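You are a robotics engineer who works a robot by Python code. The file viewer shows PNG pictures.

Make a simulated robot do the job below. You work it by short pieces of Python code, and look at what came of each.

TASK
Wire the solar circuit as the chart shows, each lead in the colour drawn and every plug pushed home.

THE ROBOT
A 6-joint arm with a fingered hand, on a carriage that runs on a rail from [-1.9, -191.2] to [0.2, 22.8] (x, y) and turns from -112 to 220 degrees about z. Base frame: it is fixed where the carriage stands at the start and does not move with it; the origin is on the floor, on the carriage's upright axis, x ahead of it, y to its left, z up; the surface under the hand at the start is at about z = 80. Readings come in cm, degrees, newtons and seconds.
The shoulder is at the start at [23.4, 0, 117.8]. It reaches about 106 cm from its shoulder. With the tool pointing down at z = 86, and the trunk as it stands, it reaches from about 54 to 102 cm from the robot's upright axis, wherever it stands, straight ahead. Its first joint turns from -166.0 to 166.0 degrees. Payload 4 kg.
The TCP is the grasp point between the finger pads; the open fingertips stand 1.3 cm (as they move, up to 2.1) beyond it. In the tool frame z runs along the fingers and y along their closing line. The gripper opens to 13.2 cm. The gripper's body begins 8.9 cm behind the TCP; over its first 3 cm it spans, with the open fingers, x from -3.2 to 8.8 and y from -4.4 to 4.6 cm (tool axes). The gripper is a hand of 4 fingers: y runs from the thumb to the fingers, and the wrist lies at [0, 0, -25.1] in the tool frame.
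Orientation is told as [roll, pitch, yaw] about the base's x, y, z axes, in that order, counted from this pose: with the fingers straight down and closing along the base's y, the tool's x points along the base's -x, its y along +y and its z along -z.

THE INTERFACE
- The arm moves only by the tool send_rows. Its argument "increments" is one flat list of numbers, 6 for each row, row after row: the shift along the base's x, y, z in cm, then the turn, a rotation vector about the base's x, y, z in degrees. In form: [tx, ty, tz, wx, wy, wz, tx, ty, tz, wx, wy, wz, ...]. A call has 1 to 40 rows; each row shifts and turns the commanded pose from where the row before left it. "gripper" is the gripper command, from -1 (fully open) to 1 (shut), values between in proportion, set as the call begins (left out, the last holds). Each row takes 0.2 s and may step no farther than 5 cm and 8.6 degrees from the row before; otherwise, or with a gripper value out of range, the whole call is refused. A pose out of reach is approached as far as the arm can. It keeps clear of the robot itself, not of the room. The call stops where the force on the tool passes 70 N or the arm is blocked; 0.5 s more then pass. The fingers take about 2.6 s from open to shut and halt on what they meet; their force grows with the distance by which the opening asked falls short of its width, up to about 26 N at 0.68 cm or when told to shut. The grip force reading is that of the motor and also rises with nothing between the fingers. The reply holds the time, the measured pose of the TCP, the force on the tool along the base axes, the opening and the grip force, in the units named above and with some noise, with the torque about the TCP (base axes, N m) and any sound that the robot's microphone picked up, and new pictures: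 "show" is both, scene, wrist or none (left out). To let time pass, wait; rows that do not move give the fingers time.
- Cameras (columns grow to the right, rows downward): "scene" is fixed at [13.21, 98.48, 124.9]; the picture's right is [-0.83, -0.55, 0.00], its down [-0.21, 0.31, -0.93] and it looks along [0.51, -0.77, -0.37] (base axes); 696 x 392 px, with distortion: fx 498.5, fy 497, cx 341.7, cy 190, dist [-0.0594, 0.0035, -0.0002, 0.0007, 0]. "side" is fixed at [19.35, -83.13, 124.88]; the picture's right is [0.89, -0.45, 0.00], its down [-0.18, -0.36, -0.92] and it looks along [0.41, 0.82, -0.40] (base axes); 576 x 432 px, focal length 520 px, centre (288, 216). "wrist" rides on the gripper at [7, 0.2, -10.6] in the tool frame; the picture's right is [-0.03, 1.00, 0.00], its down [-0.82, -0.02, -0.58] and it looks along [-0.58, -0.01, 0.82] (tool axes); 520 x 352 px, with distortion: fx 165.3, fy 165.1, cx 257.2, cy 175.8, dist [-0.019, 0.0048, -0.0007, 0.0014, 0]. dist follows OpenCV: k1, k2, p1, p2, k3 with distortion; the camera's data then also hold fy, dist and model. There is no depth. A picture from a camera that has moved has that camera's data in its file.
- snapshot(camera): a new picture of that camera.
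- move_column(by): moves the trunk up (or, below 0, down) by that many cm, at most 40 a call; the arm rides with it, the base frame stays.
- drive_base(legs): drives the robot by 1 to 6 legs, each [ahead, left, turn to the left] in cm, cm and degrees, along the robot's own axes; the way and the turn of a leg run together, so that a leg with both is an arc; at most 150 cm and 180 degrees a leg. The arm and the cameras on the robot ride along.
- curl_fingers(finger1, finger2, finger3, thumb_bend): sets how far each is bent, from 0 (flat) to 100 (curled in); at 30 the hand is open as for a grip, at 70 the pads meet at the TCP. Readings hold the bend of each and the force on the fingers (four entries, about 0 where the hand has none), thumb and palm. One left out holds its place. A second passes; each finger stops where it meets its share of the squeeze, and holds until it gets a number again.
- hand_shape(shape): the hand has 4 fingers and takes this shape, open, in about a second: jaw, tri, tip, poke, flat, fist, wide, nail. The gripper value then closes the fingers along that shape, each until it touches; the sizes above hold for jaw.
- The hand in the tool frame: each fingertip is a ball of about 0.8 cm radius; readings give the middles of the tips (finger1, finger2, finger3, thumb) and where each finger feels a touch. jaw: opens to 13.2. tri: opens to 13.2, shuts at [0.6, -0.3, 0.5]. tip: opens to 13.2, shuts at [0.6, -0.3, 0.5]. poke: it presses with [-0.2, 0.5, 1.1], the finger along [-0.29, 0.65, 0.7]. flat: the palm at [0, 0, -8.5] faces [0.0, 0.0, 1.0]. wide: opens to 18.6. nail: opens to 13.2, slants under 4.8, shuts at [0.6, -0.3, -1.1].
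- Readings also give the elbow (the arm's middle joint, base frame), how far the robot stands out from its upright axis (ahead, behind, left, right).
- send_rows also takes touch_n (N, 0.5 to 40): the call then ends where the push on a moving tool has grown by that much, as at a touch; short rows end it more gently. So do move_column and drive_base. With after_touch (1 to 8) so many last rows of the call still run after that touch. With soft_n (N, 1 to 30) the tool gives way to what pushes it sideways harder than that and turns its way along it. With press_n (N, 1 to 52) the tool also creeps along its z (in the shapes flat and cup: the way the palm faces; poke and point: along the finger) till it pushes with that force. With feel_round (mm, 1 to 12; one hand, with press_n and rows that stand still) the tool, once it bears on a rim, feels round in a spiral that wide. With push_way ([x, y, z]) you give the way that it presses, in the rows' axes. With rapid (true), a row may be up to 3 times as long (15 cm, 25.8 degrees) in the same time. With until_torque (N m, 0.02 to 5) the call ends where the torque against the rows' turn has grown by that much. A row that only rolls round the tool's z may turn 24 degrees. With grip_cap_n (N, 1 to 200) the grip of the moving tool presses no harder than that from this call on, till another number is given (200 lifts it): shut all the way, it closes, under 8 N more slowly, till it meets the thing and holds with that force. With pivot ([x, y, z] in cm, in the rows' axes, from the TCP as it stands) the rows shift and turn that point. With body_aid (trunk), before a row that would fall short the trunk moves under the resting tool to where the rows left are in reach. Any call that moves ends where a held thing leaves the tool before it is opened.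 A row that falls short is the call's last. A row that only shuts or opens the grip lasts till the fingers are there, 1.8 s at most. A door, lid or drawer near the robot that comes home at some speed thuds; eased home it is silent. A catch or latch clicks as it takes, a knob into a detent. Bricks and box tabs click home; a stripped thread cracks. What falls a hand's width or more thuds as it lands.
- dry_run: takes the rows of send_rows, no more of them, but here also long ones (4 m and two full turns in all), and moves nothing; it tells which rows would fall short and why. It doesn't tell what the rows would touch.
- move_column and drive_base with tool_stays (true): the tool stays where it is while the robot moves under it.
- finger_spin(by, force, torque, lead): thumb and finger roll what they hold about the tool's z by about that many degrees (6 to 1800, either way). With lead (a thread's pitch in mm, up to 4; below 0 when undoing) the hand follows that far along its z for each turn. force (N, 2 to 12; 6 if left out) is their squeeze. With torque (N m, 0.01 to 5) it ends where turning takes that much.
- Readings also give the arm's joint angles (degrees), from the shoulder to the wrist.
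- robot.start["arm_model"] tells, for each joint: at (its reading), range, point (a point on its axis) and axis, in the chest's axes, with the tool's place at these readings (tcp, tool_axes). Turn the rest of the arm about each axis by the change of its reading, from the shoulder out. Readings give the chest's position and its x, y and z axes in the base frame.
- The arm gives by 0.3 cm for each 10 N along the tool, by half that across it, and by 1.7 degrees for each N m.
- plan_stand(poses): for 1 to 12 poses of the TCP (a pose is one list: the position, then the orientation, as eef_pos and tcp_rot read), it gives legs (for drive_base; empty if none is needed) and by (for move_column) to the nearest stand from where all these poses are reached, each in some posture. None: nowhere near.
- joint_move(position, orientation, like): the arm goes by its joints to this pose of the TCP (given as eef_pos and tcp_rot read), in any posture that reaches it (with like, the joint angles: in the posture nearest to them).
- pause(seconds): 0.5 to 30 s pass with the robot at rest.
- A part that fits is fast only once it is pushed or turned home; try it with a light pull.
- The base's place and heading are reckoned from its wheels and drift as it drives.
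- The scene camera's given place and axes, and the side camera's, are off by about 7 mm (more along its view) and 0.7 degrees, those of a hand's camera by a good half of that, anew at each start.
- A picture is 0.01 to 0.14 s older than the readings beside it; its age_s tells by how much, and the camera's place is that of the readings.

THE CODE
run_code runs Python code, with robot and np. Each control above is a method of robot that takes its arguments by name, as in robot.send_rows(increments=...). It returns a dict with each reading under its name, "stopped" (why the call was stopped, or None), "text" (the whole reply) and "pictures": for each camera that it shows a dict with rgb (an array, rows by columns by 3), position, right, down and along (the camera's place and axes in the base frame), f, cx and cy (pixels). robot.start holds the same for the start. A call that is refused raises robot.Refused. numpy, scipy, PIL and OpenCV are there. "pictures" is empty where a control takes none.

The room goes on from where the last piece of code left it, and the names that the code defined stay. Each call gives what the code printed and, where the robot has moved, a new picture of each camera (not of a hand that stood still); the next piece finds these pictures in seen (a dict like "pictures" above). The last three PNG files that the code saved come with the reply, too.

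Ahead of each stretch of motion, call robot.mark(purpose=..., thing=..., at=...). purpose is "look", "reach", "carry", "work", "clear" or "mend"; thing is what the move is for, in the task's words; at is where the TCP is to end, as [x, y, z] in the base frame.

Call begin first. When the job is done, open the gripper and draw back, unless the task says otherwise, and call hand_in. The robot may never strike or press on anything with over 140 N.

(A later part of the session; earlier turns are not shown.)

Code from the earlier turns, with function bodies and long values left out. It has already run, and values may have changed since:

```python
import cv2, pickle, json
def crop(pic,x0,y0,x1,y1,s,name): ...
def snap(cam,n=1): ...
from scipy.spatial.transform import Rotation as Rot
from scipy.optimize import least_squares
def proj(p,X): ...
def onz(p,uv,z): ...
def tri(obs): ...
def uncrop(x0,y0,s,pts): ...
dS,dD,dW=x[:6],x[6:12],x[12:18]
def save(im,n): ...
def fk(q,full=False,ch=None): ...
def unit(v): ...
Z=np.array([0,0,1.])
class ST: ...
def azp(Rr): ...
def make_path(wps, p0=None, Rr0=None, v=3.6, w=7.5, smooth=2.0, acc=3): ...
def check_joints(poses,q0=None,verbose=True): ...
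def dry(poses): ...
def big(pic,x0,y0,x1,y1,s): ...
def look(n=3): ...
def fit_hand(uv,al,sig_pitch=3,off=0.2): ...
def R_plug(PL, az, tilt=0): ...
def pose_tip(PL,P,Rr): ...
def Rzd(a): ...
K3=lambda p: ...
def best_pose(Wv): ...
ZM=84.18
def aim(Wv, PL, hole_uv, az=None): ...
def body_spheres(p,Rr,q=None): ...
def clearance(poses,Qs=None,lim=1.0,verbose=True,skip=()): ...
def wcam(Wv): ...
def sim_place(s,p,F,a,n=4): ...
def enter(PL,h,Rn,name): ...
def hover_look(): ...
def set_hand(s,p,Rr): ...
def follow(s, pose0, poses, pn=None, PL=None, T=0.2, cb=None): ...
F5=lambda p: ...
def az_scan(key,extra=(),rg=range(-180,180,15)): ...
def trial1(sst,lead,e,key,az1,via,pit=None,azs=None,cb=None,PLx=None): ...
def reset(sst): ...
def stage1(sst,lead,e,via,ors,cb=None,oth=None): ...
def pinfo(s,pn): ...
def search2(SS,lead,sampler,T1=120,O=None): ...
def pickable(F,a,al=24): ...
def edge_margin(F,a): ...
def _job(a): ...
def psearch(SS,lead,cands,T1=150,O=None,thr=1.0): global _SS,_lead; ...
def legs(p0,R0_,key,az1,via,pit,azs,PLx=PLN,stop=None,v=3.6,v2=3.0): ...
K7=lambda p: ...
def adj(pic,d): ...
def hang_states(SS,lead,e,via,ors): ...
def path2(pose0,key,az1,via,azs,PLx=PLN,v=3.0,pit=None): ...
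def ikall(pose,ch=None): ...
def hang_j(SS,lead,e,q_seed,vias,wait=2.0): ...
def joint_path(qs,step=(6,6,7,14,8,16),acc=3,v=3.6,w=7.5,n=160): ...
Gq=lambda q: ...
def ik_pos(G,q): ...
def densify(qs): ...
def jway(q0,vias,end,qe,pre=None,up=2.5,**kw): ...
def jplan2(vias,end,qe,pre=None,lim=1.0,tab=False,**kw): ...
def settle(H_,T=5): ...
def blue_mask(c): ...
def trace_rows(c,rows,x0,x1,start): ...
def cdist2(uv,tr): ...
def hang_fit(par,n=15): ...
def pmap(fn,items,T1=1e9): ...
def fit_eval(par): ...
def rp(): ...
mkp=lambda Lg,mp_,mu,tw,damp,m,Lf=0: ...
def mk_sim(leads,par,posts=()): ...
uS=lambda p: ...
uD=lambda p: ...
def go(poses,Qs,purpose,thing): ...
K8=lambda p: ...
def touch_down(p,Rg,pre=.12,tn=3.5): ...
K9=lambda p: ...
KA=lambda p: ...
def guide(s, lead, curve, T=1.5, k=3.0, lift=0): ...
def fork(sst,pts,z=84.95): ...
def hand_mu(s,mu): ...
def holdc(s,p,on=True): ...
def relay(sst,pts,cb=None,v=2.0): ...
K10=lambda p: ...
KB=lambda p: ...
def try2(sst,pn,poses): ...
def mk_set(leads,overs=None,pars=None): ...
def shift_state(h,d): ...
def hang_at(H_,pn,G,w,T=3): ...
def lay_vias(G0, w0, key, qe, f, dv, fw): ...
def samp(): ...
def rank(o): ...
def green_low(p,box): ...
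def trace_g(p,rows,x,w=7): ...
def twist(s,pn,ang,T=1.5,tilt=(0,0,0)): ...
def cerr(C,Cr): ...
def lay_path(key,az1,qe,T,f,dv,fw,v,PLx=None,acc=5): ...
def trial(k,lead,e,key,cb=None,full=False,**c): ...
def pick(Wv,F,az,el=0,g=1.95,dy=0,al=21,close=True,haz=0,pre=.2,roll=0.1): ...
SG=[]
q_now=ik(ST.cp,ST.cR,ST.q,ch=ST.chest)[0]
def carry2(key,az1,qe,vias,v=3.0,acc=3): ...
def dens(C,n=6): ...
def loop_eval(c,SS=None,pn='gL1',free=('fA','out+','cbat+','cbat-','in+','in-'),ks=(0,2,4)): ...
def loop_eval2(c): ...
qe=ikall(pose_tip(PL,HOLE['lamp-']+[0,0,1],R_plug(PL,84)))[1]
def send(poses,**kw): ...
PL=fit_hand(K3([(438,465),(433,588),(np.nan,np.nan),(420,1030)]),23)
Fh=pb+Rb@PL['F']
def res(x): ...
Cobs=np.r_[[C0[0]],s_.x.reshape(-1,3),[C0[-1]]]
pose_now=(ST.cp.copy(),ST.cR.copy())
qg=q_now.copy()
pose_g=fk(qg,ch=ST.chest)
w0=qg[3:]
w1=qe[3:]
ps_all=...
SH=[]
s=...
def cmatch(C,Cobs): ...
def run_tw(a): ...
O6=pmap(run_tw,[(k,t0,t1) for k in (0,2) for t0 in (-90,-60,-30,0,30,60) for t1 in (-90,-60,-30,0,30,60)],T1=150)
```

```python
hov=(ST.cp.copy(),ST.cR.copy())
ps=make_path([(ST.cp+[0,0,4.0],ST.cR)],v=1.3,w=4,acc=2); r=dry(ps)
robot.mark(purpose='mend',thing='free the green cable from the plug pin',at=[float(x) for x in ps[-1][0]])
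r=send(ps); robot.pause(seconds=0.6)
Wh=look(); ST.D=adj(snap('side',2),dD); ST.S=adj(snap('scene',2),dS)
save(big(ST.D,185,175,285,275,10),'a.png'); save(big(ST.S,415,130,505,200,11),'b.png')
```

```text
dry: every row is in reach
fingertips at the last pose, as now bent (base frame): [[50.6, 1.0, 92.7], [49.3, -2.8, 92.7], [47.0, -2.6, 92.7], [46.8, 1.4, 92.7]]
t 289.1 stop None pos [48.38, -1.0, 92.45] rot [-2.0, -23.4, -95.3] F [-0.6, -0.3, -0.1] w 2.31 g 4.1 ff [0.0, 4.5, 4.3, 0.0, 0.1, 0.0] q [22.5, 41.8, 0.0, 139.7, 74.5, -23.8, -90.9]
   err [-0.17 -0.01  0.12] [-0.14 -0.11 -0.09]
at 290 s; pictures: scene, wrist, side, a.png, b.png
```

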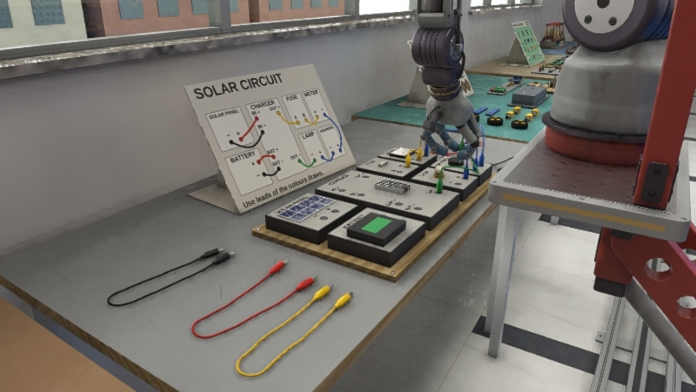

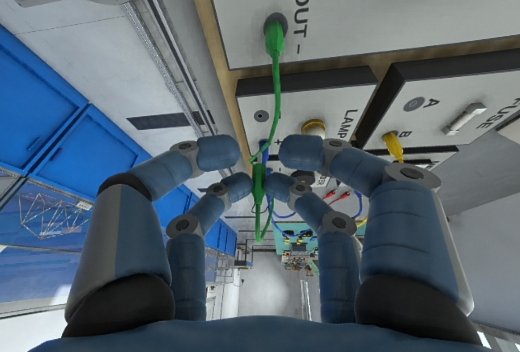

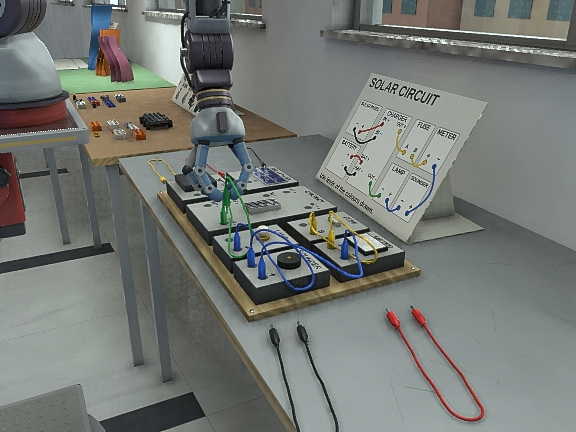

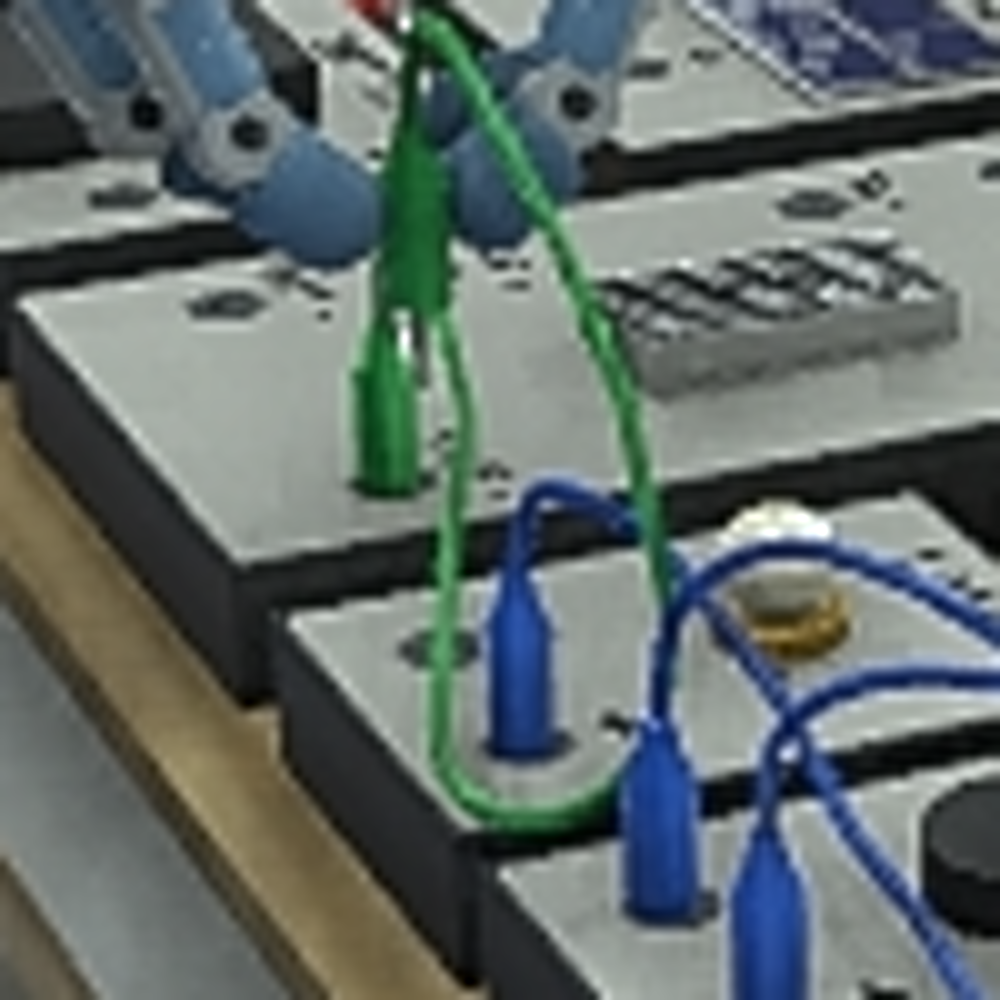

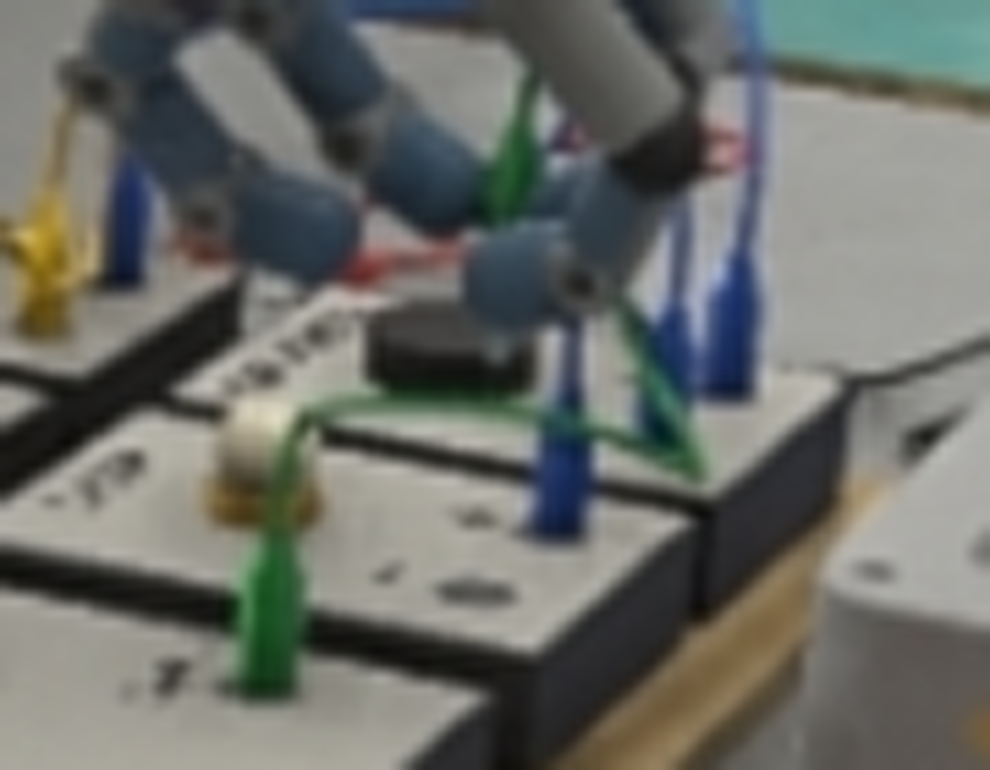

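```python
cw=wcam(Wh); crop(Wh,235,10,305,190,6,'c.png')
dpts=uncrop(185,175,10,[(383,320),(440,315),(455,365),(466,420),(456,500),(447,600),(440,700),(442,760),(480,812),(550,826)])
spts=uncrop(415,130,11,[(277,520),(285,460),(310,417),(360,403),(440,401),(500,406),(560,420),(630,442),(690,467)])
wp=trace_g(Wh,range(62,150,8),276,5); print(wp)
C0=np.array([[49.7,4.1,87.6],[49.7,3.7,89.2],[49.7,2.2,89.6],[49.6,.3,89.2],[49.2,-1.9,88.5],[48.7,-3.5,87.8],[48,-5.2,87.2],[47,-7,86.5],[46,-9,85.5],[46,-11,85],[47.5,-12,85.5]])
def res(x):
    C=np.r_[[C0[0]],x.reshape(-1,3)]; Cd=dens(C,16); out=[]
    for cam,P in ((ST.D,dpts),(ST.S,spts),(cw,wp)):
        U_=proj(cam,Cd); out+=list(np.linalg.norm(P[:,None]-U_[None],axis=2).min(1)*(0.6 if cam is cw else 1))
    return np.r_[out,0.15*(C-C0).ravel(),0.4*np.diff(C,2,axis=0).ravel()]
s_=least_squares(res,C0[1:].ravel()); Cs=np.r_[[C0[0]],s_.x.reshape(-1,3)]; print(Cs,np.abs(s_.fun[:len(dpts)+len(spts)+len(wp)]).round(1))
hB=np.array([47.88,-3.0,84.2]); Cd=dens(Cs,10)
for az in (55,60,65,70,75,80,84):
    for dx in (0,-.5):
        out=[]
        for h in (2,1,0,-1.2):
            p_,R_=pose_tip(PL,hB+[dx*(h>0),0,h],R_plug(PL,az)); P,rr,nm=body_spheres(p_,R_); T_=p_+np.array(ST.tips)@R_.T
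            d=np.linalg.norm(T_[:,None]-Cd[None],axis=2).min(1)-.85-.18; out.append(d.round(1).tolist())
        print(az,dx,out,min([v[0] for v in clearance([(p_,R_)],lim=3,verbose=False).items() if 0]+[v[0] for k,v in clearance([(p_,R_)],lim=3,verbose=False).items() if k[1].startswith('plug')]))
```

```text
[[275.58  62.  ]
 [275.83  70.  ]
 [276.18  78.  ]
 [277.16  86.  ]
 [277.41  94.  ]
 [277.57 102.  ]
 [277.16 110.  ]
 [276.17 118.  ]
 [273.93 126.  ]
 [271.48 134.  ]
 [268.09 142.  ]]
[[ 49.7    4.1   87.6 ]
 [ 49.73   3.75  89.29]
 [ 49.76   2.18  89.57]
 [ 49.57   0.22  89.06]
 [ 49.12  -1.84  88.53]
 [ 48.45  -3.71  88.01]
 [ 47.51  -5.37  87.35]
 [ 46.59  -7.31  86.46]
 [ 45.78  -9.21  85.42]
 [ 45.88 -10.92  85.07]
 [ 46.67 -12.45  85.39]] [0.5 0.2 0.2 0.4 0.3 0.3 0.1 0.  0.  0.  0.5 0.5 0.1 0.3 0.1 0.  0.  0.1 0.1 0.2 0.2 0.5 0.3 0.3 0.3 0.1 0.2 0.3 0.3 0.1]
55 0 [[1.5, 0.6, 1.3, -0.1], [1.4, -0.2, 0.8, 0.1], [1.7, -0.4, 0.8, 0.8], [2.4, 0.6, 1.4, 1.9]] 1.3
55 -0.5 [[1.1, 0.6, 1.7, 0.4], [0.9, -0.4, 1.3, 0.5], [1.7, -0.4, 0.8, 0.8], [2.4, 0.6, 1.4, 1.9]] 1.3
60 0 [[1.2, 0.6, 1.3, 0.2], [1.2, -0.2, 0.9, 0.4], [1.5, -0.3, 0.8, 1.0], [2.2, 0.6, 1.4, 2.0]] 1.65
60 -0.5 [[0.8, 0.5, 1.7, 0.7], [0.7, -0.4, 1.3, 0.8], [1.5, -0.3, 0.8, 1.0], [2.2, 0.6, 1.4, 2.0]] 1.65
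65 0 [[1.0, 0.6, 1.4, 0.6], [0.9, -0.3, 0.9, 0.7], [1.2, -0.3, 0.9, 1.3], [2.1, 0.7, 1.4, 2.2]] 1.85
65 -0.5 [[0.5, 0.5, 1.8, 1.1], [0.4, -0.5, 1.4, 1.2], [1.2, -0.3, 0.9, 1.3], [2.1, 0.7, 1.4, 2.2]] 1.85
70 0 [[0.7, 0.5, 1.4, 1.0], [0.6, -0.3, 0.9, 1.1], [1.0, -0.3, 0.9, 1.6], [1.9, 0.7, 1.4, 2.4]] 2.05
70 -0.5 [[0.2, 0.5, 1.8, 1.5], [0.1, -0.5, 1.4, 1.6], [1.0, -0.3, 0.9, 1.6], [1.9, 0.7, 1.4, 2.4]] 2.05
75 0 [[0.3, 0.5, 1.4, 1.4], [0.3, -0.4, 0.9, 1.5], [0.8, -0.3, 0.9, 1.9], [1.8, 0.7, 1.4, 2.7]] 2.31
75 -0.5 [[-0.1, 0.5, 1.8, 1.9], [-0.2, -0.5, 1.4, 2.0], [0.8, -0.3, 0.9, 1.9], [1.8, 0.7, 1.4, 2.7]] 2.31
80 0 [[0.0, 0.4, 1.4, 1.8], [-0.0, -0.4, 0.9, 1.8], [0.7, -0.3, 0.9, 2.2], [1.7, 0.7, 1.3, 2.9]] 2.21
80 -0.5 [[-0.4, 0.4, 1.8, 2.3], [-0.4, -0.5, 1.4, 2.3], [0.7, -0.3, 0.9, 2.2], [1.7, 0.7, 1.3, 2.9]] 2.21
84 0 [[-0.3, 0.4, 1.4, 2.1], [-0.2, -0.4, 1.0, 2.1], [0.6, -0.4, 0.9, 2.4], [1.7, 0.7, 1.3, 3.1]] 1.98
84 -0.5 [[-0.5, 0.4, 1.8, 2.6], [-0.5, -0.6, 1.4, 2.6], [0.6, -0.4, 0.9, 2.4], [1.7, 0.7, 1.3, 3.1]] 1.98
at 290 s; pictures: c.png
```

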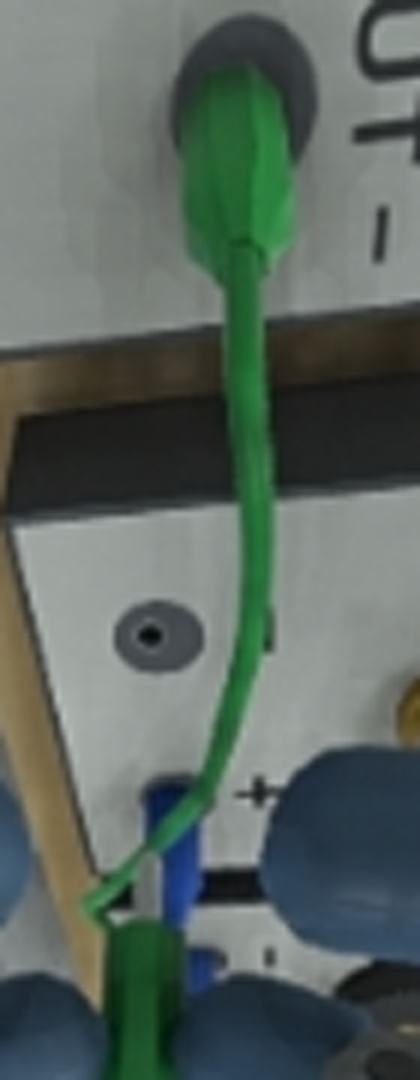

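```python
best=[]
for az in range(46,72,3):
    for d in (0.8,1.0,1.2):
        off=np.array([-.94,.34,0])*d; out=[]
        for h in (3,2.5,2,1.5,1):
            p_,R_=pose_tip(PL,hB+off+[0,0,h],R_plug(PL,az)); T_=p_+np.array(ST.tips)@R_.T
            out.append(np.linalg.norm(T_[:,None]-Cd[None],axis=2).min(1)-1.03)
        m=np.min(out,0); p_,R_=pose_tip(PL,hB-[0,0,1.2],R_plug(PL,az))
        print(az,d,m.round(2),min([v[0] for k,v in clearance([(p_,R_)],lim=3,verbose=False).items() if k[1].startswith('plug')]))
```

```text
46 0.8 [ 1.07 -0.33  1.51 -0.08] 0.51
46 1.0 [ 0.87 -0.23  1.71  0.11] 0.51
46 1.2 [ 0.67 -0.1   1.9   0.31] 0.51
49 0.8 [ 0.94 -0.35  1.54  0.15] 0.75
49 1.0 [ 0.74 -0.25  1.74  0.34] 0.75
49 1.2 [ 0.54 -0.12  1.93  0.53] 0.75
52 0.8 [ 0.79 -0.37  1.57  0.38] 1.02
52 1.0 [ 0.6  -0.27  1.77  0.57] 1.02
52 1.2 [ 0.4  -0.13  1.97  0.76] 1.02
55 0.8 [ 0.64 -0.39  1.6   0.61] 1.3
55 1.0 [ 0.45 -0.29  1.79  0.8 ] 1.3
55 1.2 [ 0.25 -0.15  1.99  1.  ] 1.3
58 0.8 [ 0.47 -0.41  1.62  0.85] 1.55
58 1.0 [ 0.28 -0.3   1.82  1.04] 1.55
58 1.2 [ 0.08 -0.16  2.02  1.23] 1.55
61 0.8 [ 0.3  -0.42  1.64  1.08] 1.71
61 1.0 [ 0.11 -0.31  1.84  1.27] 1.71
61 1.2 [-0.09 -0.17  2.04  1.47] 1.71
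64 0.8 [ 0.13 -0.43  1.66  1.32] 1.82
64 1.0 [-0.07 -0.32  1.86  1.51] 1.82
64 1.2 [-0.26 -0.18  2.06  1.7 ] 1.82
67 0.8 [-0.05 -0.44  1.68  1.55] 1.92
67 1.0 [-0.25 -0.33  1.88  1.74] 1.92
67 1.2 [-0.44 -0.18  2.07  1.94] 1.92
70 0.8 [-0.23 -0.45  1.69  1.79] 2.05
70 1.0 [-0.43 -0.33  1.89  1.98] 2.05
70 1.2 [-0.62 -0.17  2.08  2.17] 2.05
at 290 s; pictures: none, as the robot has not moved
```

```python
off=np.array([-.94,.34,0])*0.9; bias=ST.cp-best_pose(Wh)[0]; print(bias); bias[2]=-0.1
wp_=[pose_tip(PL,hB+bias+off*.9+[0,0,4.0],R_plug(PL,58)),pose_tip(PL,hB+bias+off+[0,0,1.3],R_plug(PL,55)),pose_tip(PL,hB+bias+off*.8+[0,0,1.0],R_plug(PL,55)),pose_tip(PL,hB+bias+[0,0,0.95],R_plug(PL,55))]
ps=make_path(wp_,v=0.8,w=6,acc=2,smooth=.5); Qs=check_joints(ps); clearance(ps,lim=1.0)
for p_,R_ in ps: print((p_+R_@PL['tip']-bias).round(2),np.round(azp(R_)))
r=go(ps,None,'carry','second green plug to LAMP-'); Wh=hover_look(); save(np.hstack([big(ST.D,205,185,285,275,9),big(ST.S,415,125,495,215,9)]),'b.png')
```

```text
[ 0.13 -0.02 -0.05]
rows 11 q end [  22.55   49.82  127.76  112.19  -24.94 -100.68] margin [141.42  68.18   7.3   51.81  89.92  69.58] max step [0.29 1.12 1.64 8.02 0.55 2.61]
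close: []
[47.89 -2.9  89.17] [ 81. 113.]
[47.7  -2.89 88.94] [ 76. 114.]
[47.52 -2.86 88.72] [ 70. 114.]
[47.34 -2.81 88.49] [ 65. 114.]
[47.19 -2.76 88.19] [ 60. 114.]
[47.11 -2.72 87.66] [ 58. 114.]
[47.08 -2.71 86.96] [ 57. 114.]
[47.07 -2.71 86.24] [ 56. 114.]
[47.16 -2.74 85.6 ] [ 55. 114.]
[47.58 -2.89 85.23] [ 55. 114.]
[47.88 -3.   85.15] [ 55. 114.]
dry: every row is in reach
fingertips at the last pose, as now bent (base frame): [[52.1, -0.7, 88.5], [49.1, -3.5, 88.6], [47.2, -2.2, 88.6], [48.9, 1.4, 88.5]]
t 292.4 stop None pos [49.28, -1.45, 88.29] rot [-2.2, -24.4, -124.2] F [-0.2, -0.1, 0.4] w 2.32 g 3.9 ff [0.0, 4.5, 4.4, 0.1, 0.0, 0.0] q [22.4, 49.7, 0.0, 127.9, 112.2, -25.3, -100.3]
   err [-0.07  0.06  0.12] [-0.37  0.13 -0.1 ]
at 292 s; pictures: scene, wrist, side, a.png, b.png
```

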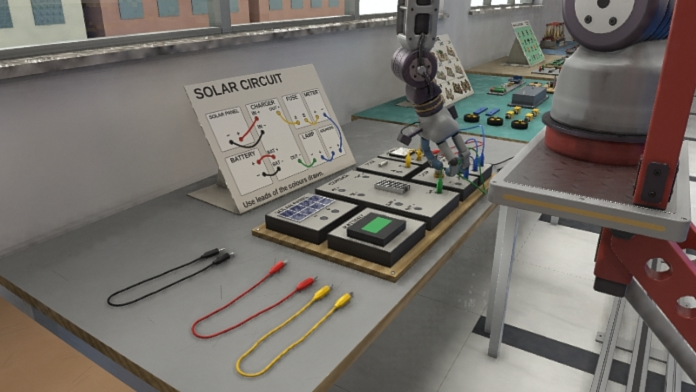

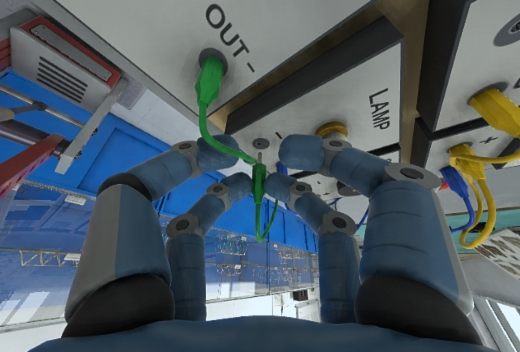

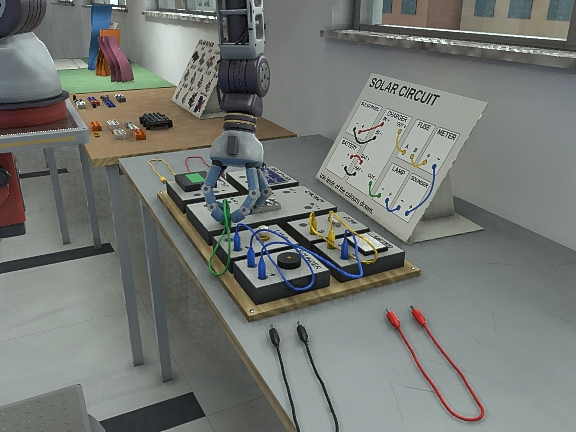

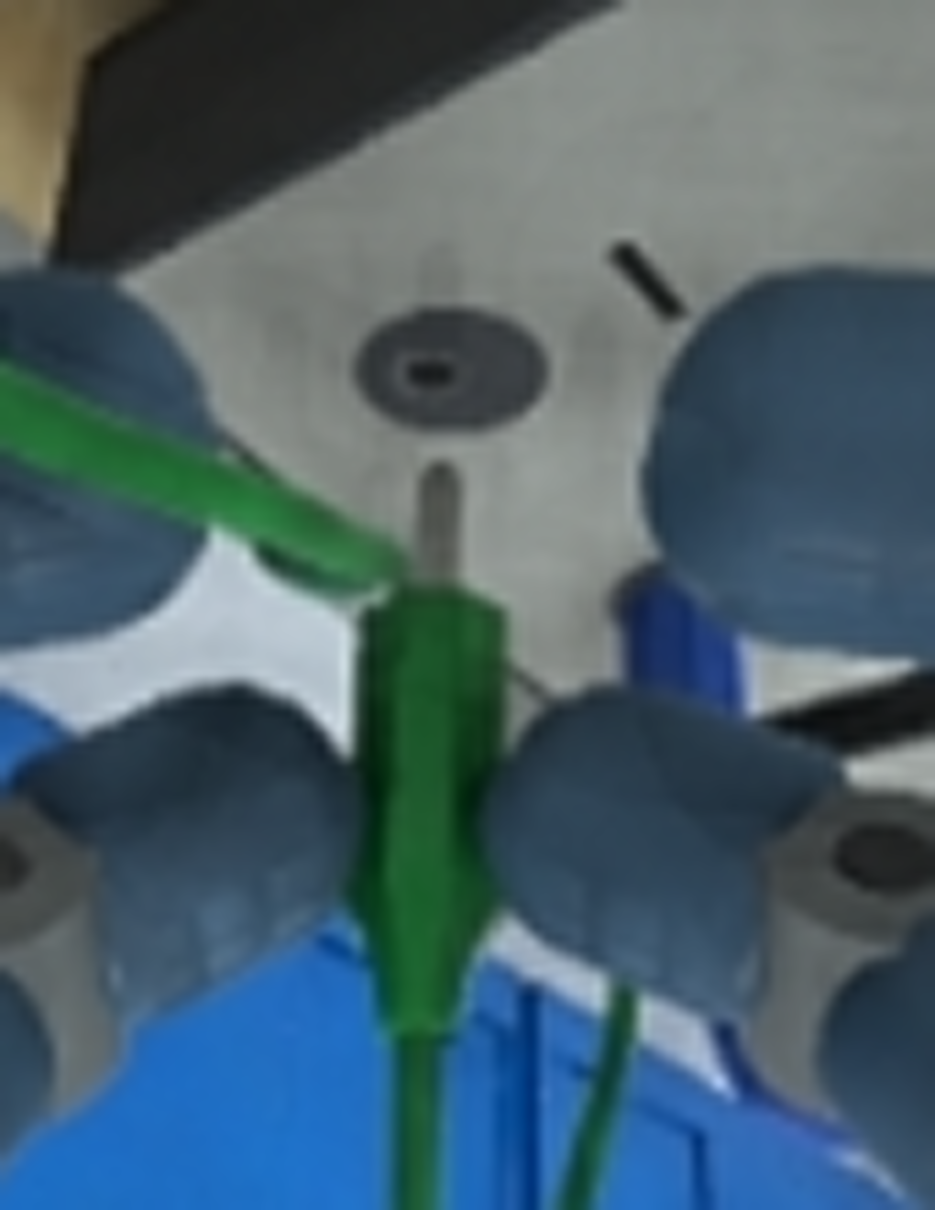

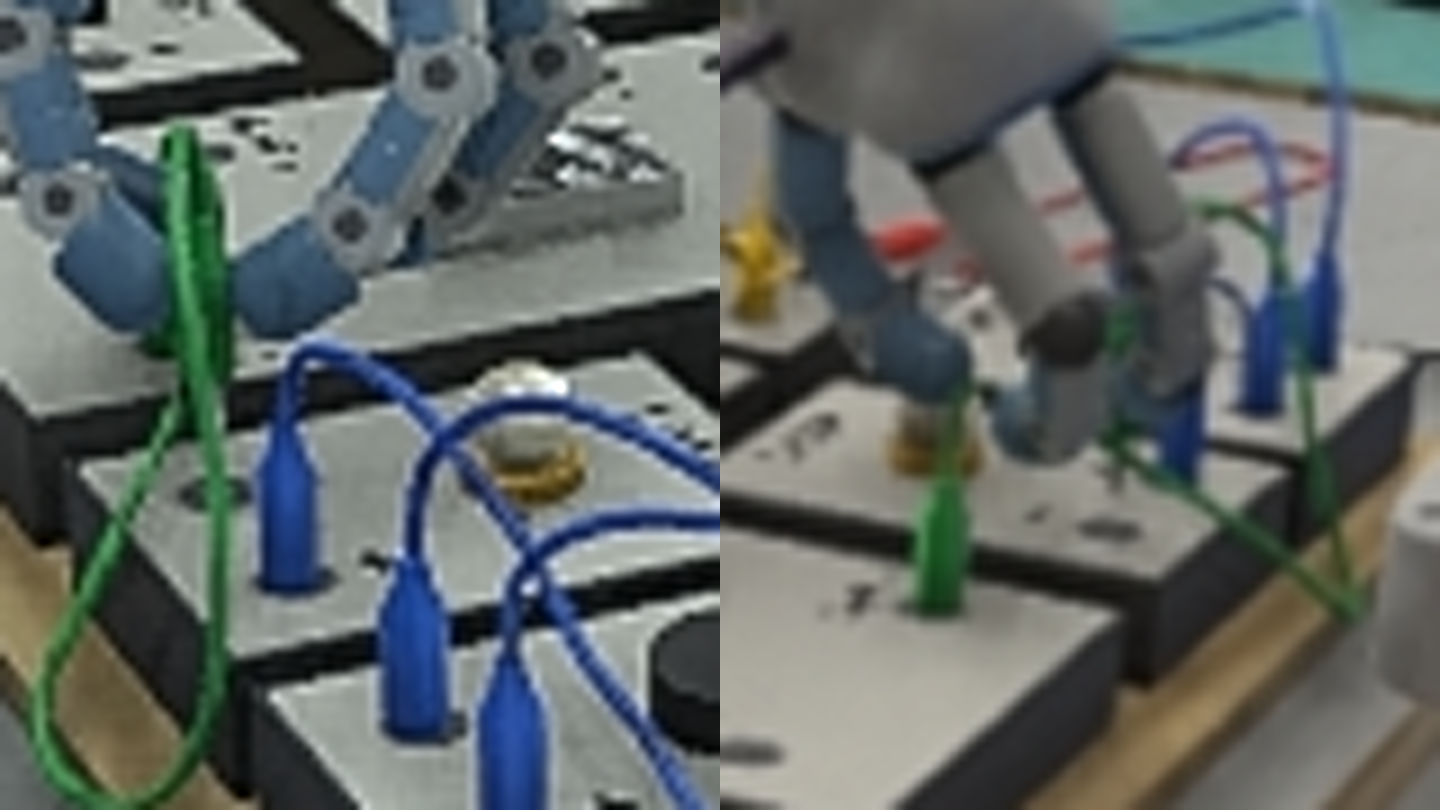

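```python
cw=wcam(Wh); PL=fit_hand(K3([(440,462),(435,586),(np.nan,np.nan),(420,1030)]),23); pb,Rb=best_pose(Wh); print('F',pb+Rb@PL['F'],'bore',onz(cw,K3([(430,373)]),ZM))
dpts=uncrop(205,185,9,[(180,410),(150,470),(120,525),(85,595),(55,660),(40,720)])
spts=uncrop(415,125,9,np.array([(945,470),(955,410),(1120,450),(1170,480),(1220,513),(1280,560),(1345,607)])-[720,0])
wp=np.r_[K3([(0,410),(100,450),(200,490),(290,530),(370,572),(330,580),(275,560)]),[(203,112),(203,125),(207,137)]]
C0=np.array([[49.7,4.1,87.6],[49.7,3.8,89.2],[49.7,2.5,90],[49.6,.8,89.6],[49.2,-.6,88.6],[48.3,-1.8,87.3],[47,-2.8,86.1],[45.5,-4,85],[44,-5.3,83.8],[42.5,-6.8,82.5],[41.5,-8.5,81.5]])
def res(x):
    C=np.r_[[C0[0]],x.reshape(-1,3)]; Cd=dens(C,16); out=[]
    for cam,P in ((ST.D,dpts),(ST.S,spts),(cw,wp)):
        U_=proj(cam,Cd); out+=list(np.linalg.norm(P[:,None]-U_[None],axis=2).min(1)*(0.6 if cam is cw else 1))
    return np.r_[out,0.15*(C-C0).ravel(),0.4*np.diff(C,2,axis=0).ravel()]
s_=least_squares(res,C0[1:].ravel()); Cs=np.r_[[C0[0]],s_.x.reshape(-1,3)]; print(Cs,np.abs(s_.fun[:len(dpts)+len(spts)+len(wp)]).round(1))
Cd=dens(Cs,10); d=np.linalg.norm(Cd[:,:2]-(pb+Rb@PL['F'])[:2],axis=1); print(d.min(),Cd[d.argmin()]); print(pb+np.array(ST.tips)@Rb.T)
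im=big(Wh,180,90,320,220,7)
for u in proj(cw,Cd): cv2.circle(im,(int((u[0]-180+.5)*7),int((u[1]-90+.5)*7)),1,(255,0,255),-1)
save(im,'a.png'); save(big(Wh,180,90,320,220,7),'b.png')
```

```text
F [-1.19 -0.16  2.21] pitch 24.5 yaw 2.3 g 1.89 tip [-0.52 -0.1   3.66] res [ 0.25 -0.17 -0.28  0.4   0.1  -0.27 -0.16  0.5 ]
F [48.06 -2.98 86.77] bore [[47.97 -2.94 84.18]]
[[49.7   4.1  87.6 ]
 [49.95  3.61 89.39]
 [50.35  2.63 89.74]
 [50.37  0.81 89.21]
 [49.51 -0.77 88.1 ]
 [48.2  -2.18 86.75]
 [46.8  -3.46 85.58]
 [45.26 -4.53 84.3 ]
 [43.56 -5.82 82.6 ]
 [42.59 -7.24 81.36]
 [41.6  -8.64 80.28]] [0.2 0.  0.  0.1 0.1 0.1 0.6 0.3 0.2 0.1 0.2 0.2 0.  0.6 0.4 0.2 0.1 0.2 0.1 0.1 0.9 0.3 0.1]
0.5007239351692132 [47.75 -2.59 86.37]
[[52.04 -0.67 88.71]
 [49.27 -3.47 88.71]
 [47.26 -2.21 88.76]
 [49.    1.44 88.6 ]]
at 292 s; pictures: a.png, b.png
```

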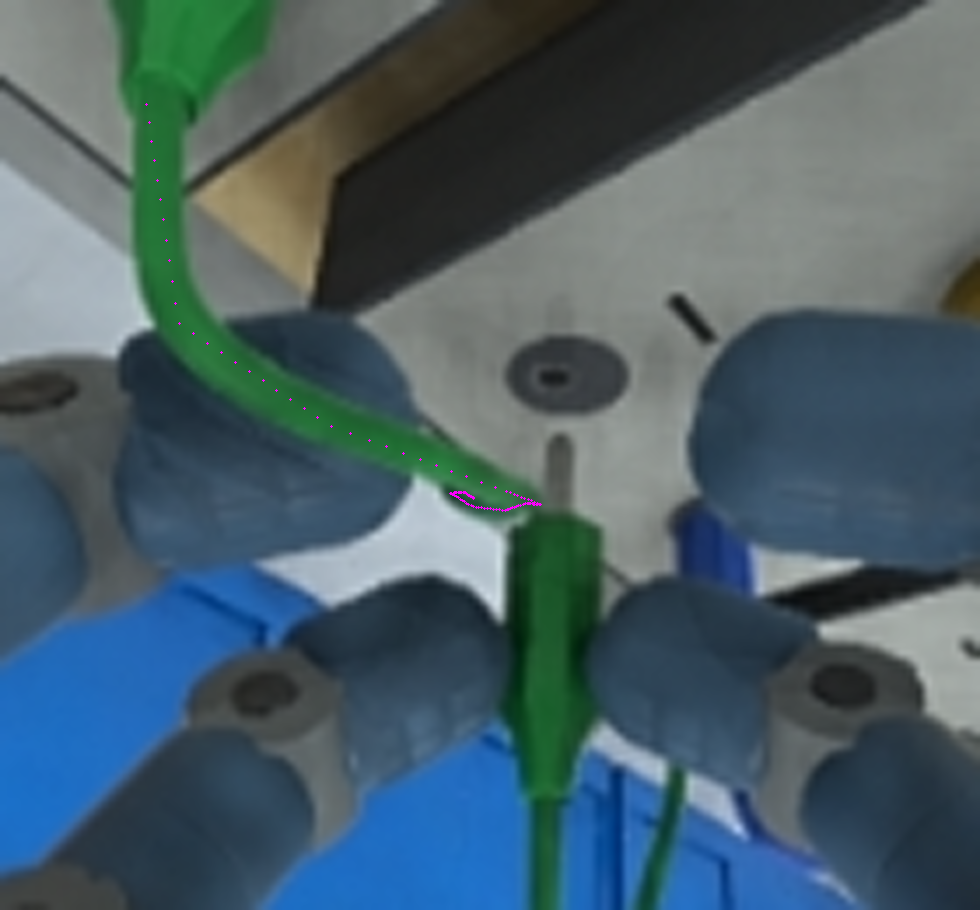

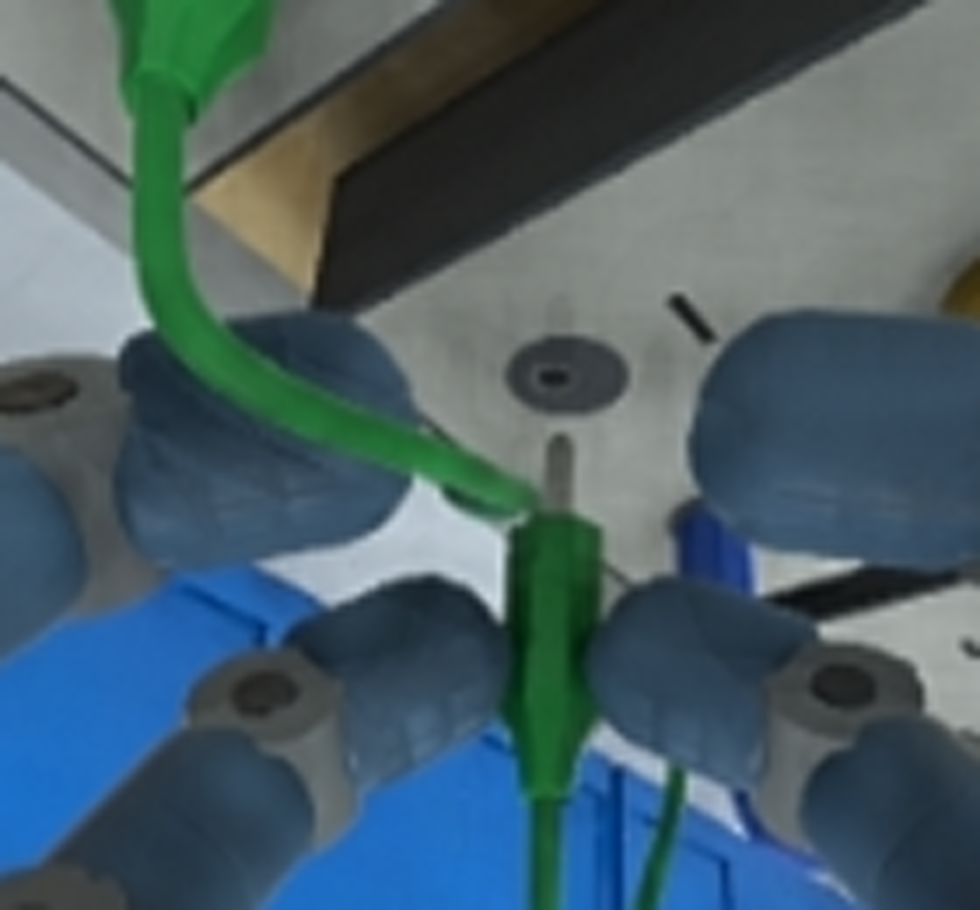

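```python
h,Rn=aim(Wh,PL,K3([(430,373)]))
Rn2=Rzd(24)@Rn if Rzd(1).shape==(3,3) else None
ps=make_path([pose_tip(PL,h+[0,0,.75],Rzd(12)@Rn),pose_tip(PL,h+[0,0,.55],Rn2)],v=0.5,w=6,acc=2); check_joints(ps); clearance(ps,lim=1.0)
r=go(ps,None,'carry','second green plug to LAMP-'); Wh=hover_look(); save(np.hstack([big(ST.D,195,185,275,275,9),big(ST.S,415,125,495,215,9)]),'b.png')
```

```text
hole [47.96 -2.95 84.1 ] tip [48.04 -3.02 85.05] d [-0.08  0.08 -0.95] axis [ 0.01 -0.   -1.  ] zoff 0.11
rows 6 q end [ 21.56  49.85 135.31  74.05 -25.21 -84.03] margin [141.6   68.15  11.69  51.8   89.7   71.7 ] max step [0.27 0.07 1.32 6.82 0.8  3.08]
close: []
dry: every row is in reach
fingertips at the last pose, as now bent (base frame): [[50.8, 0.8, 88.1], [49.2, -2.9, 88.2], [47.0, -2.5, 88.2], [47.0, 1.5, 88.1]]
t 294.0 stop None pos [48.61, -1.04, 87.78] rot [-2.3, -24.3, -100.2] F [-0.1, 0.5, 0.0] w 2.32 g 4.1 ff [0.1, 4.4, 4.6, 0.1, 0.1, 0.0] q [21.5, 49.7, 0.0, 135.7, 73.2, -25.5, -82.7]
   err [ 0.04 -0.01  0.02] [-0.25 -0.41 -0.14]
at 294 s; pictures: scene, wrist, side, a.png, b.png
```

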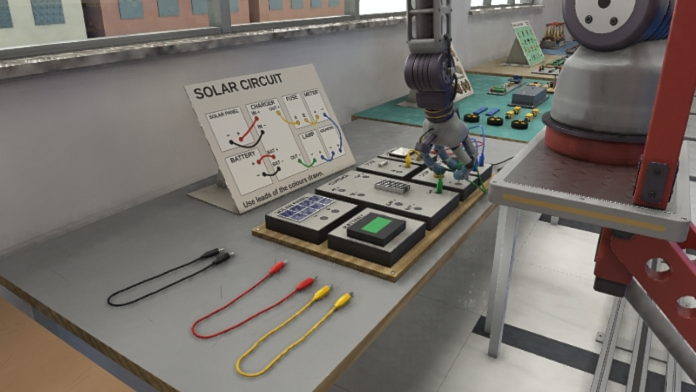

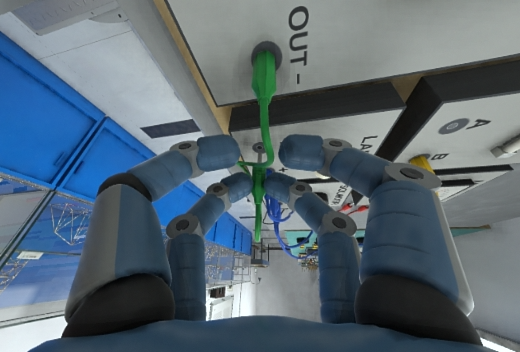

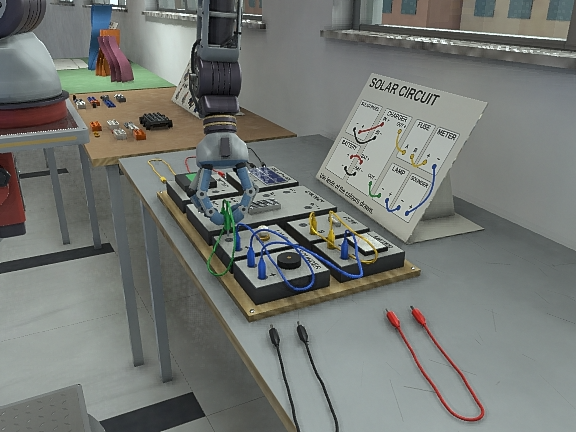

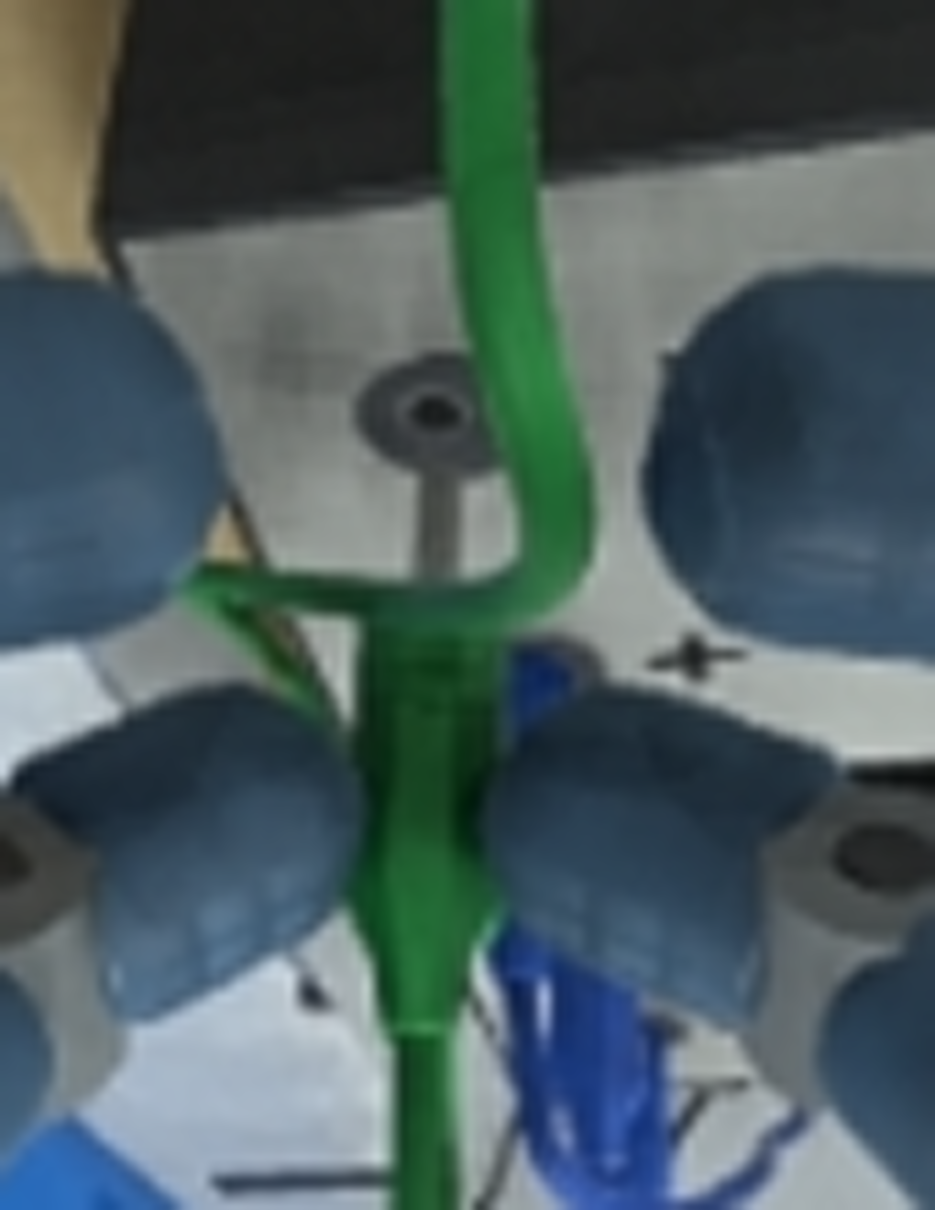

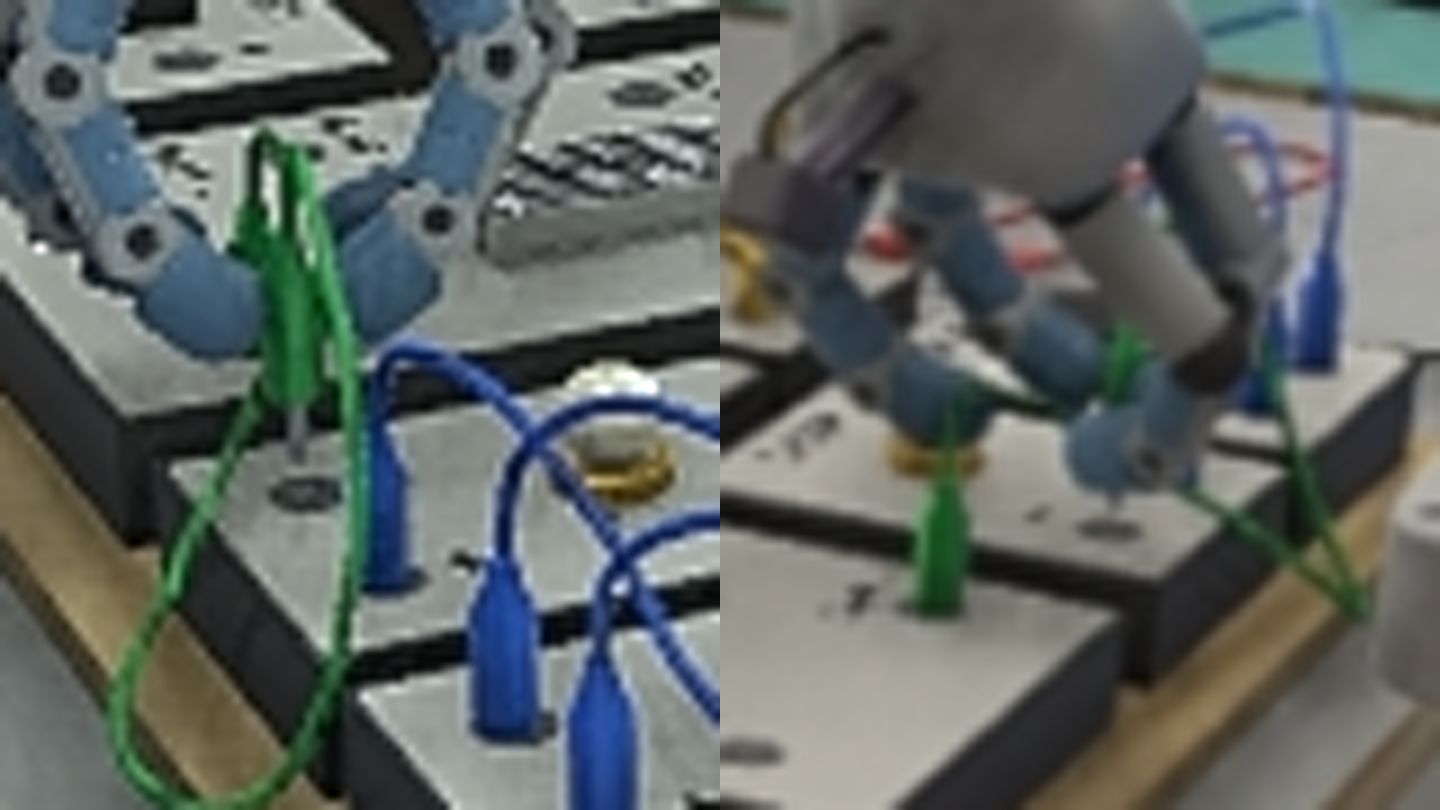

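```python
h,Rn=aim(Wh,PL,K3([(435,413)]))
ok=enter(PL,h,Rn,'green plug into LAMP-'); print(ok)
Wh2=hover_look(); save(np.hstack([big(ST.D,195,185,275,275,9),big(ST.S,415,125,495,215,9)]),'b.png')
```

```text
hole [47.93 -2.9  84.14] tip [47.98 -2.94 84.65] d [-0.05  0.05 -0.5 ] axis [ 0.  0. -1.] zoff 0.05
t 295.5 stop None pos [48.44, -0.93, 86.83] rot [-2.6, -24.7, -100.1] F [0.4, -0.1, 0.2] w 2.32 g 4.4 ff [0.0, 4.9, 4.6, 0.1, 0.0, 0.0] q [21.2, 51.5, 0.0, 135.0, 72.0, -26.1, -80.9]
   err [-0.09  0.05  0.13] [-0.55 -0.32 -0.16]
depth 0.41
t 296.5 stop None pos [48.54, -0.94, 86.08] rot [-2.9, -24.9, -100.1] F [1.0, -1.2, 5.6] w 2.32 g 5.6 ff [0.0, 6.4, 5.7, 0.0, 0.0, 0.0] q [21.0, 52.6, 0.0, 134.5, 71.2, -26.5, -79.8]
   err [0.01 0.04 0.13] [-0.7  -0.01 -0.28]
   mean [0.46, -0.27, 5.16] tip [47.91 -2.87 82.98] [None, [-1.84, 0.34, 0.2], [-1.82, -0.8, 0.35], None] [[-1.73, 0.96, 0.17], [-1.84, -1.33, 0.36]] [] []
depth 1.15 [0.0, 6.4, 5.7, 0.0, 0.0, 0.0]
True
at 297 s; pictures: scene, wrist, side, a.png, b.png
```

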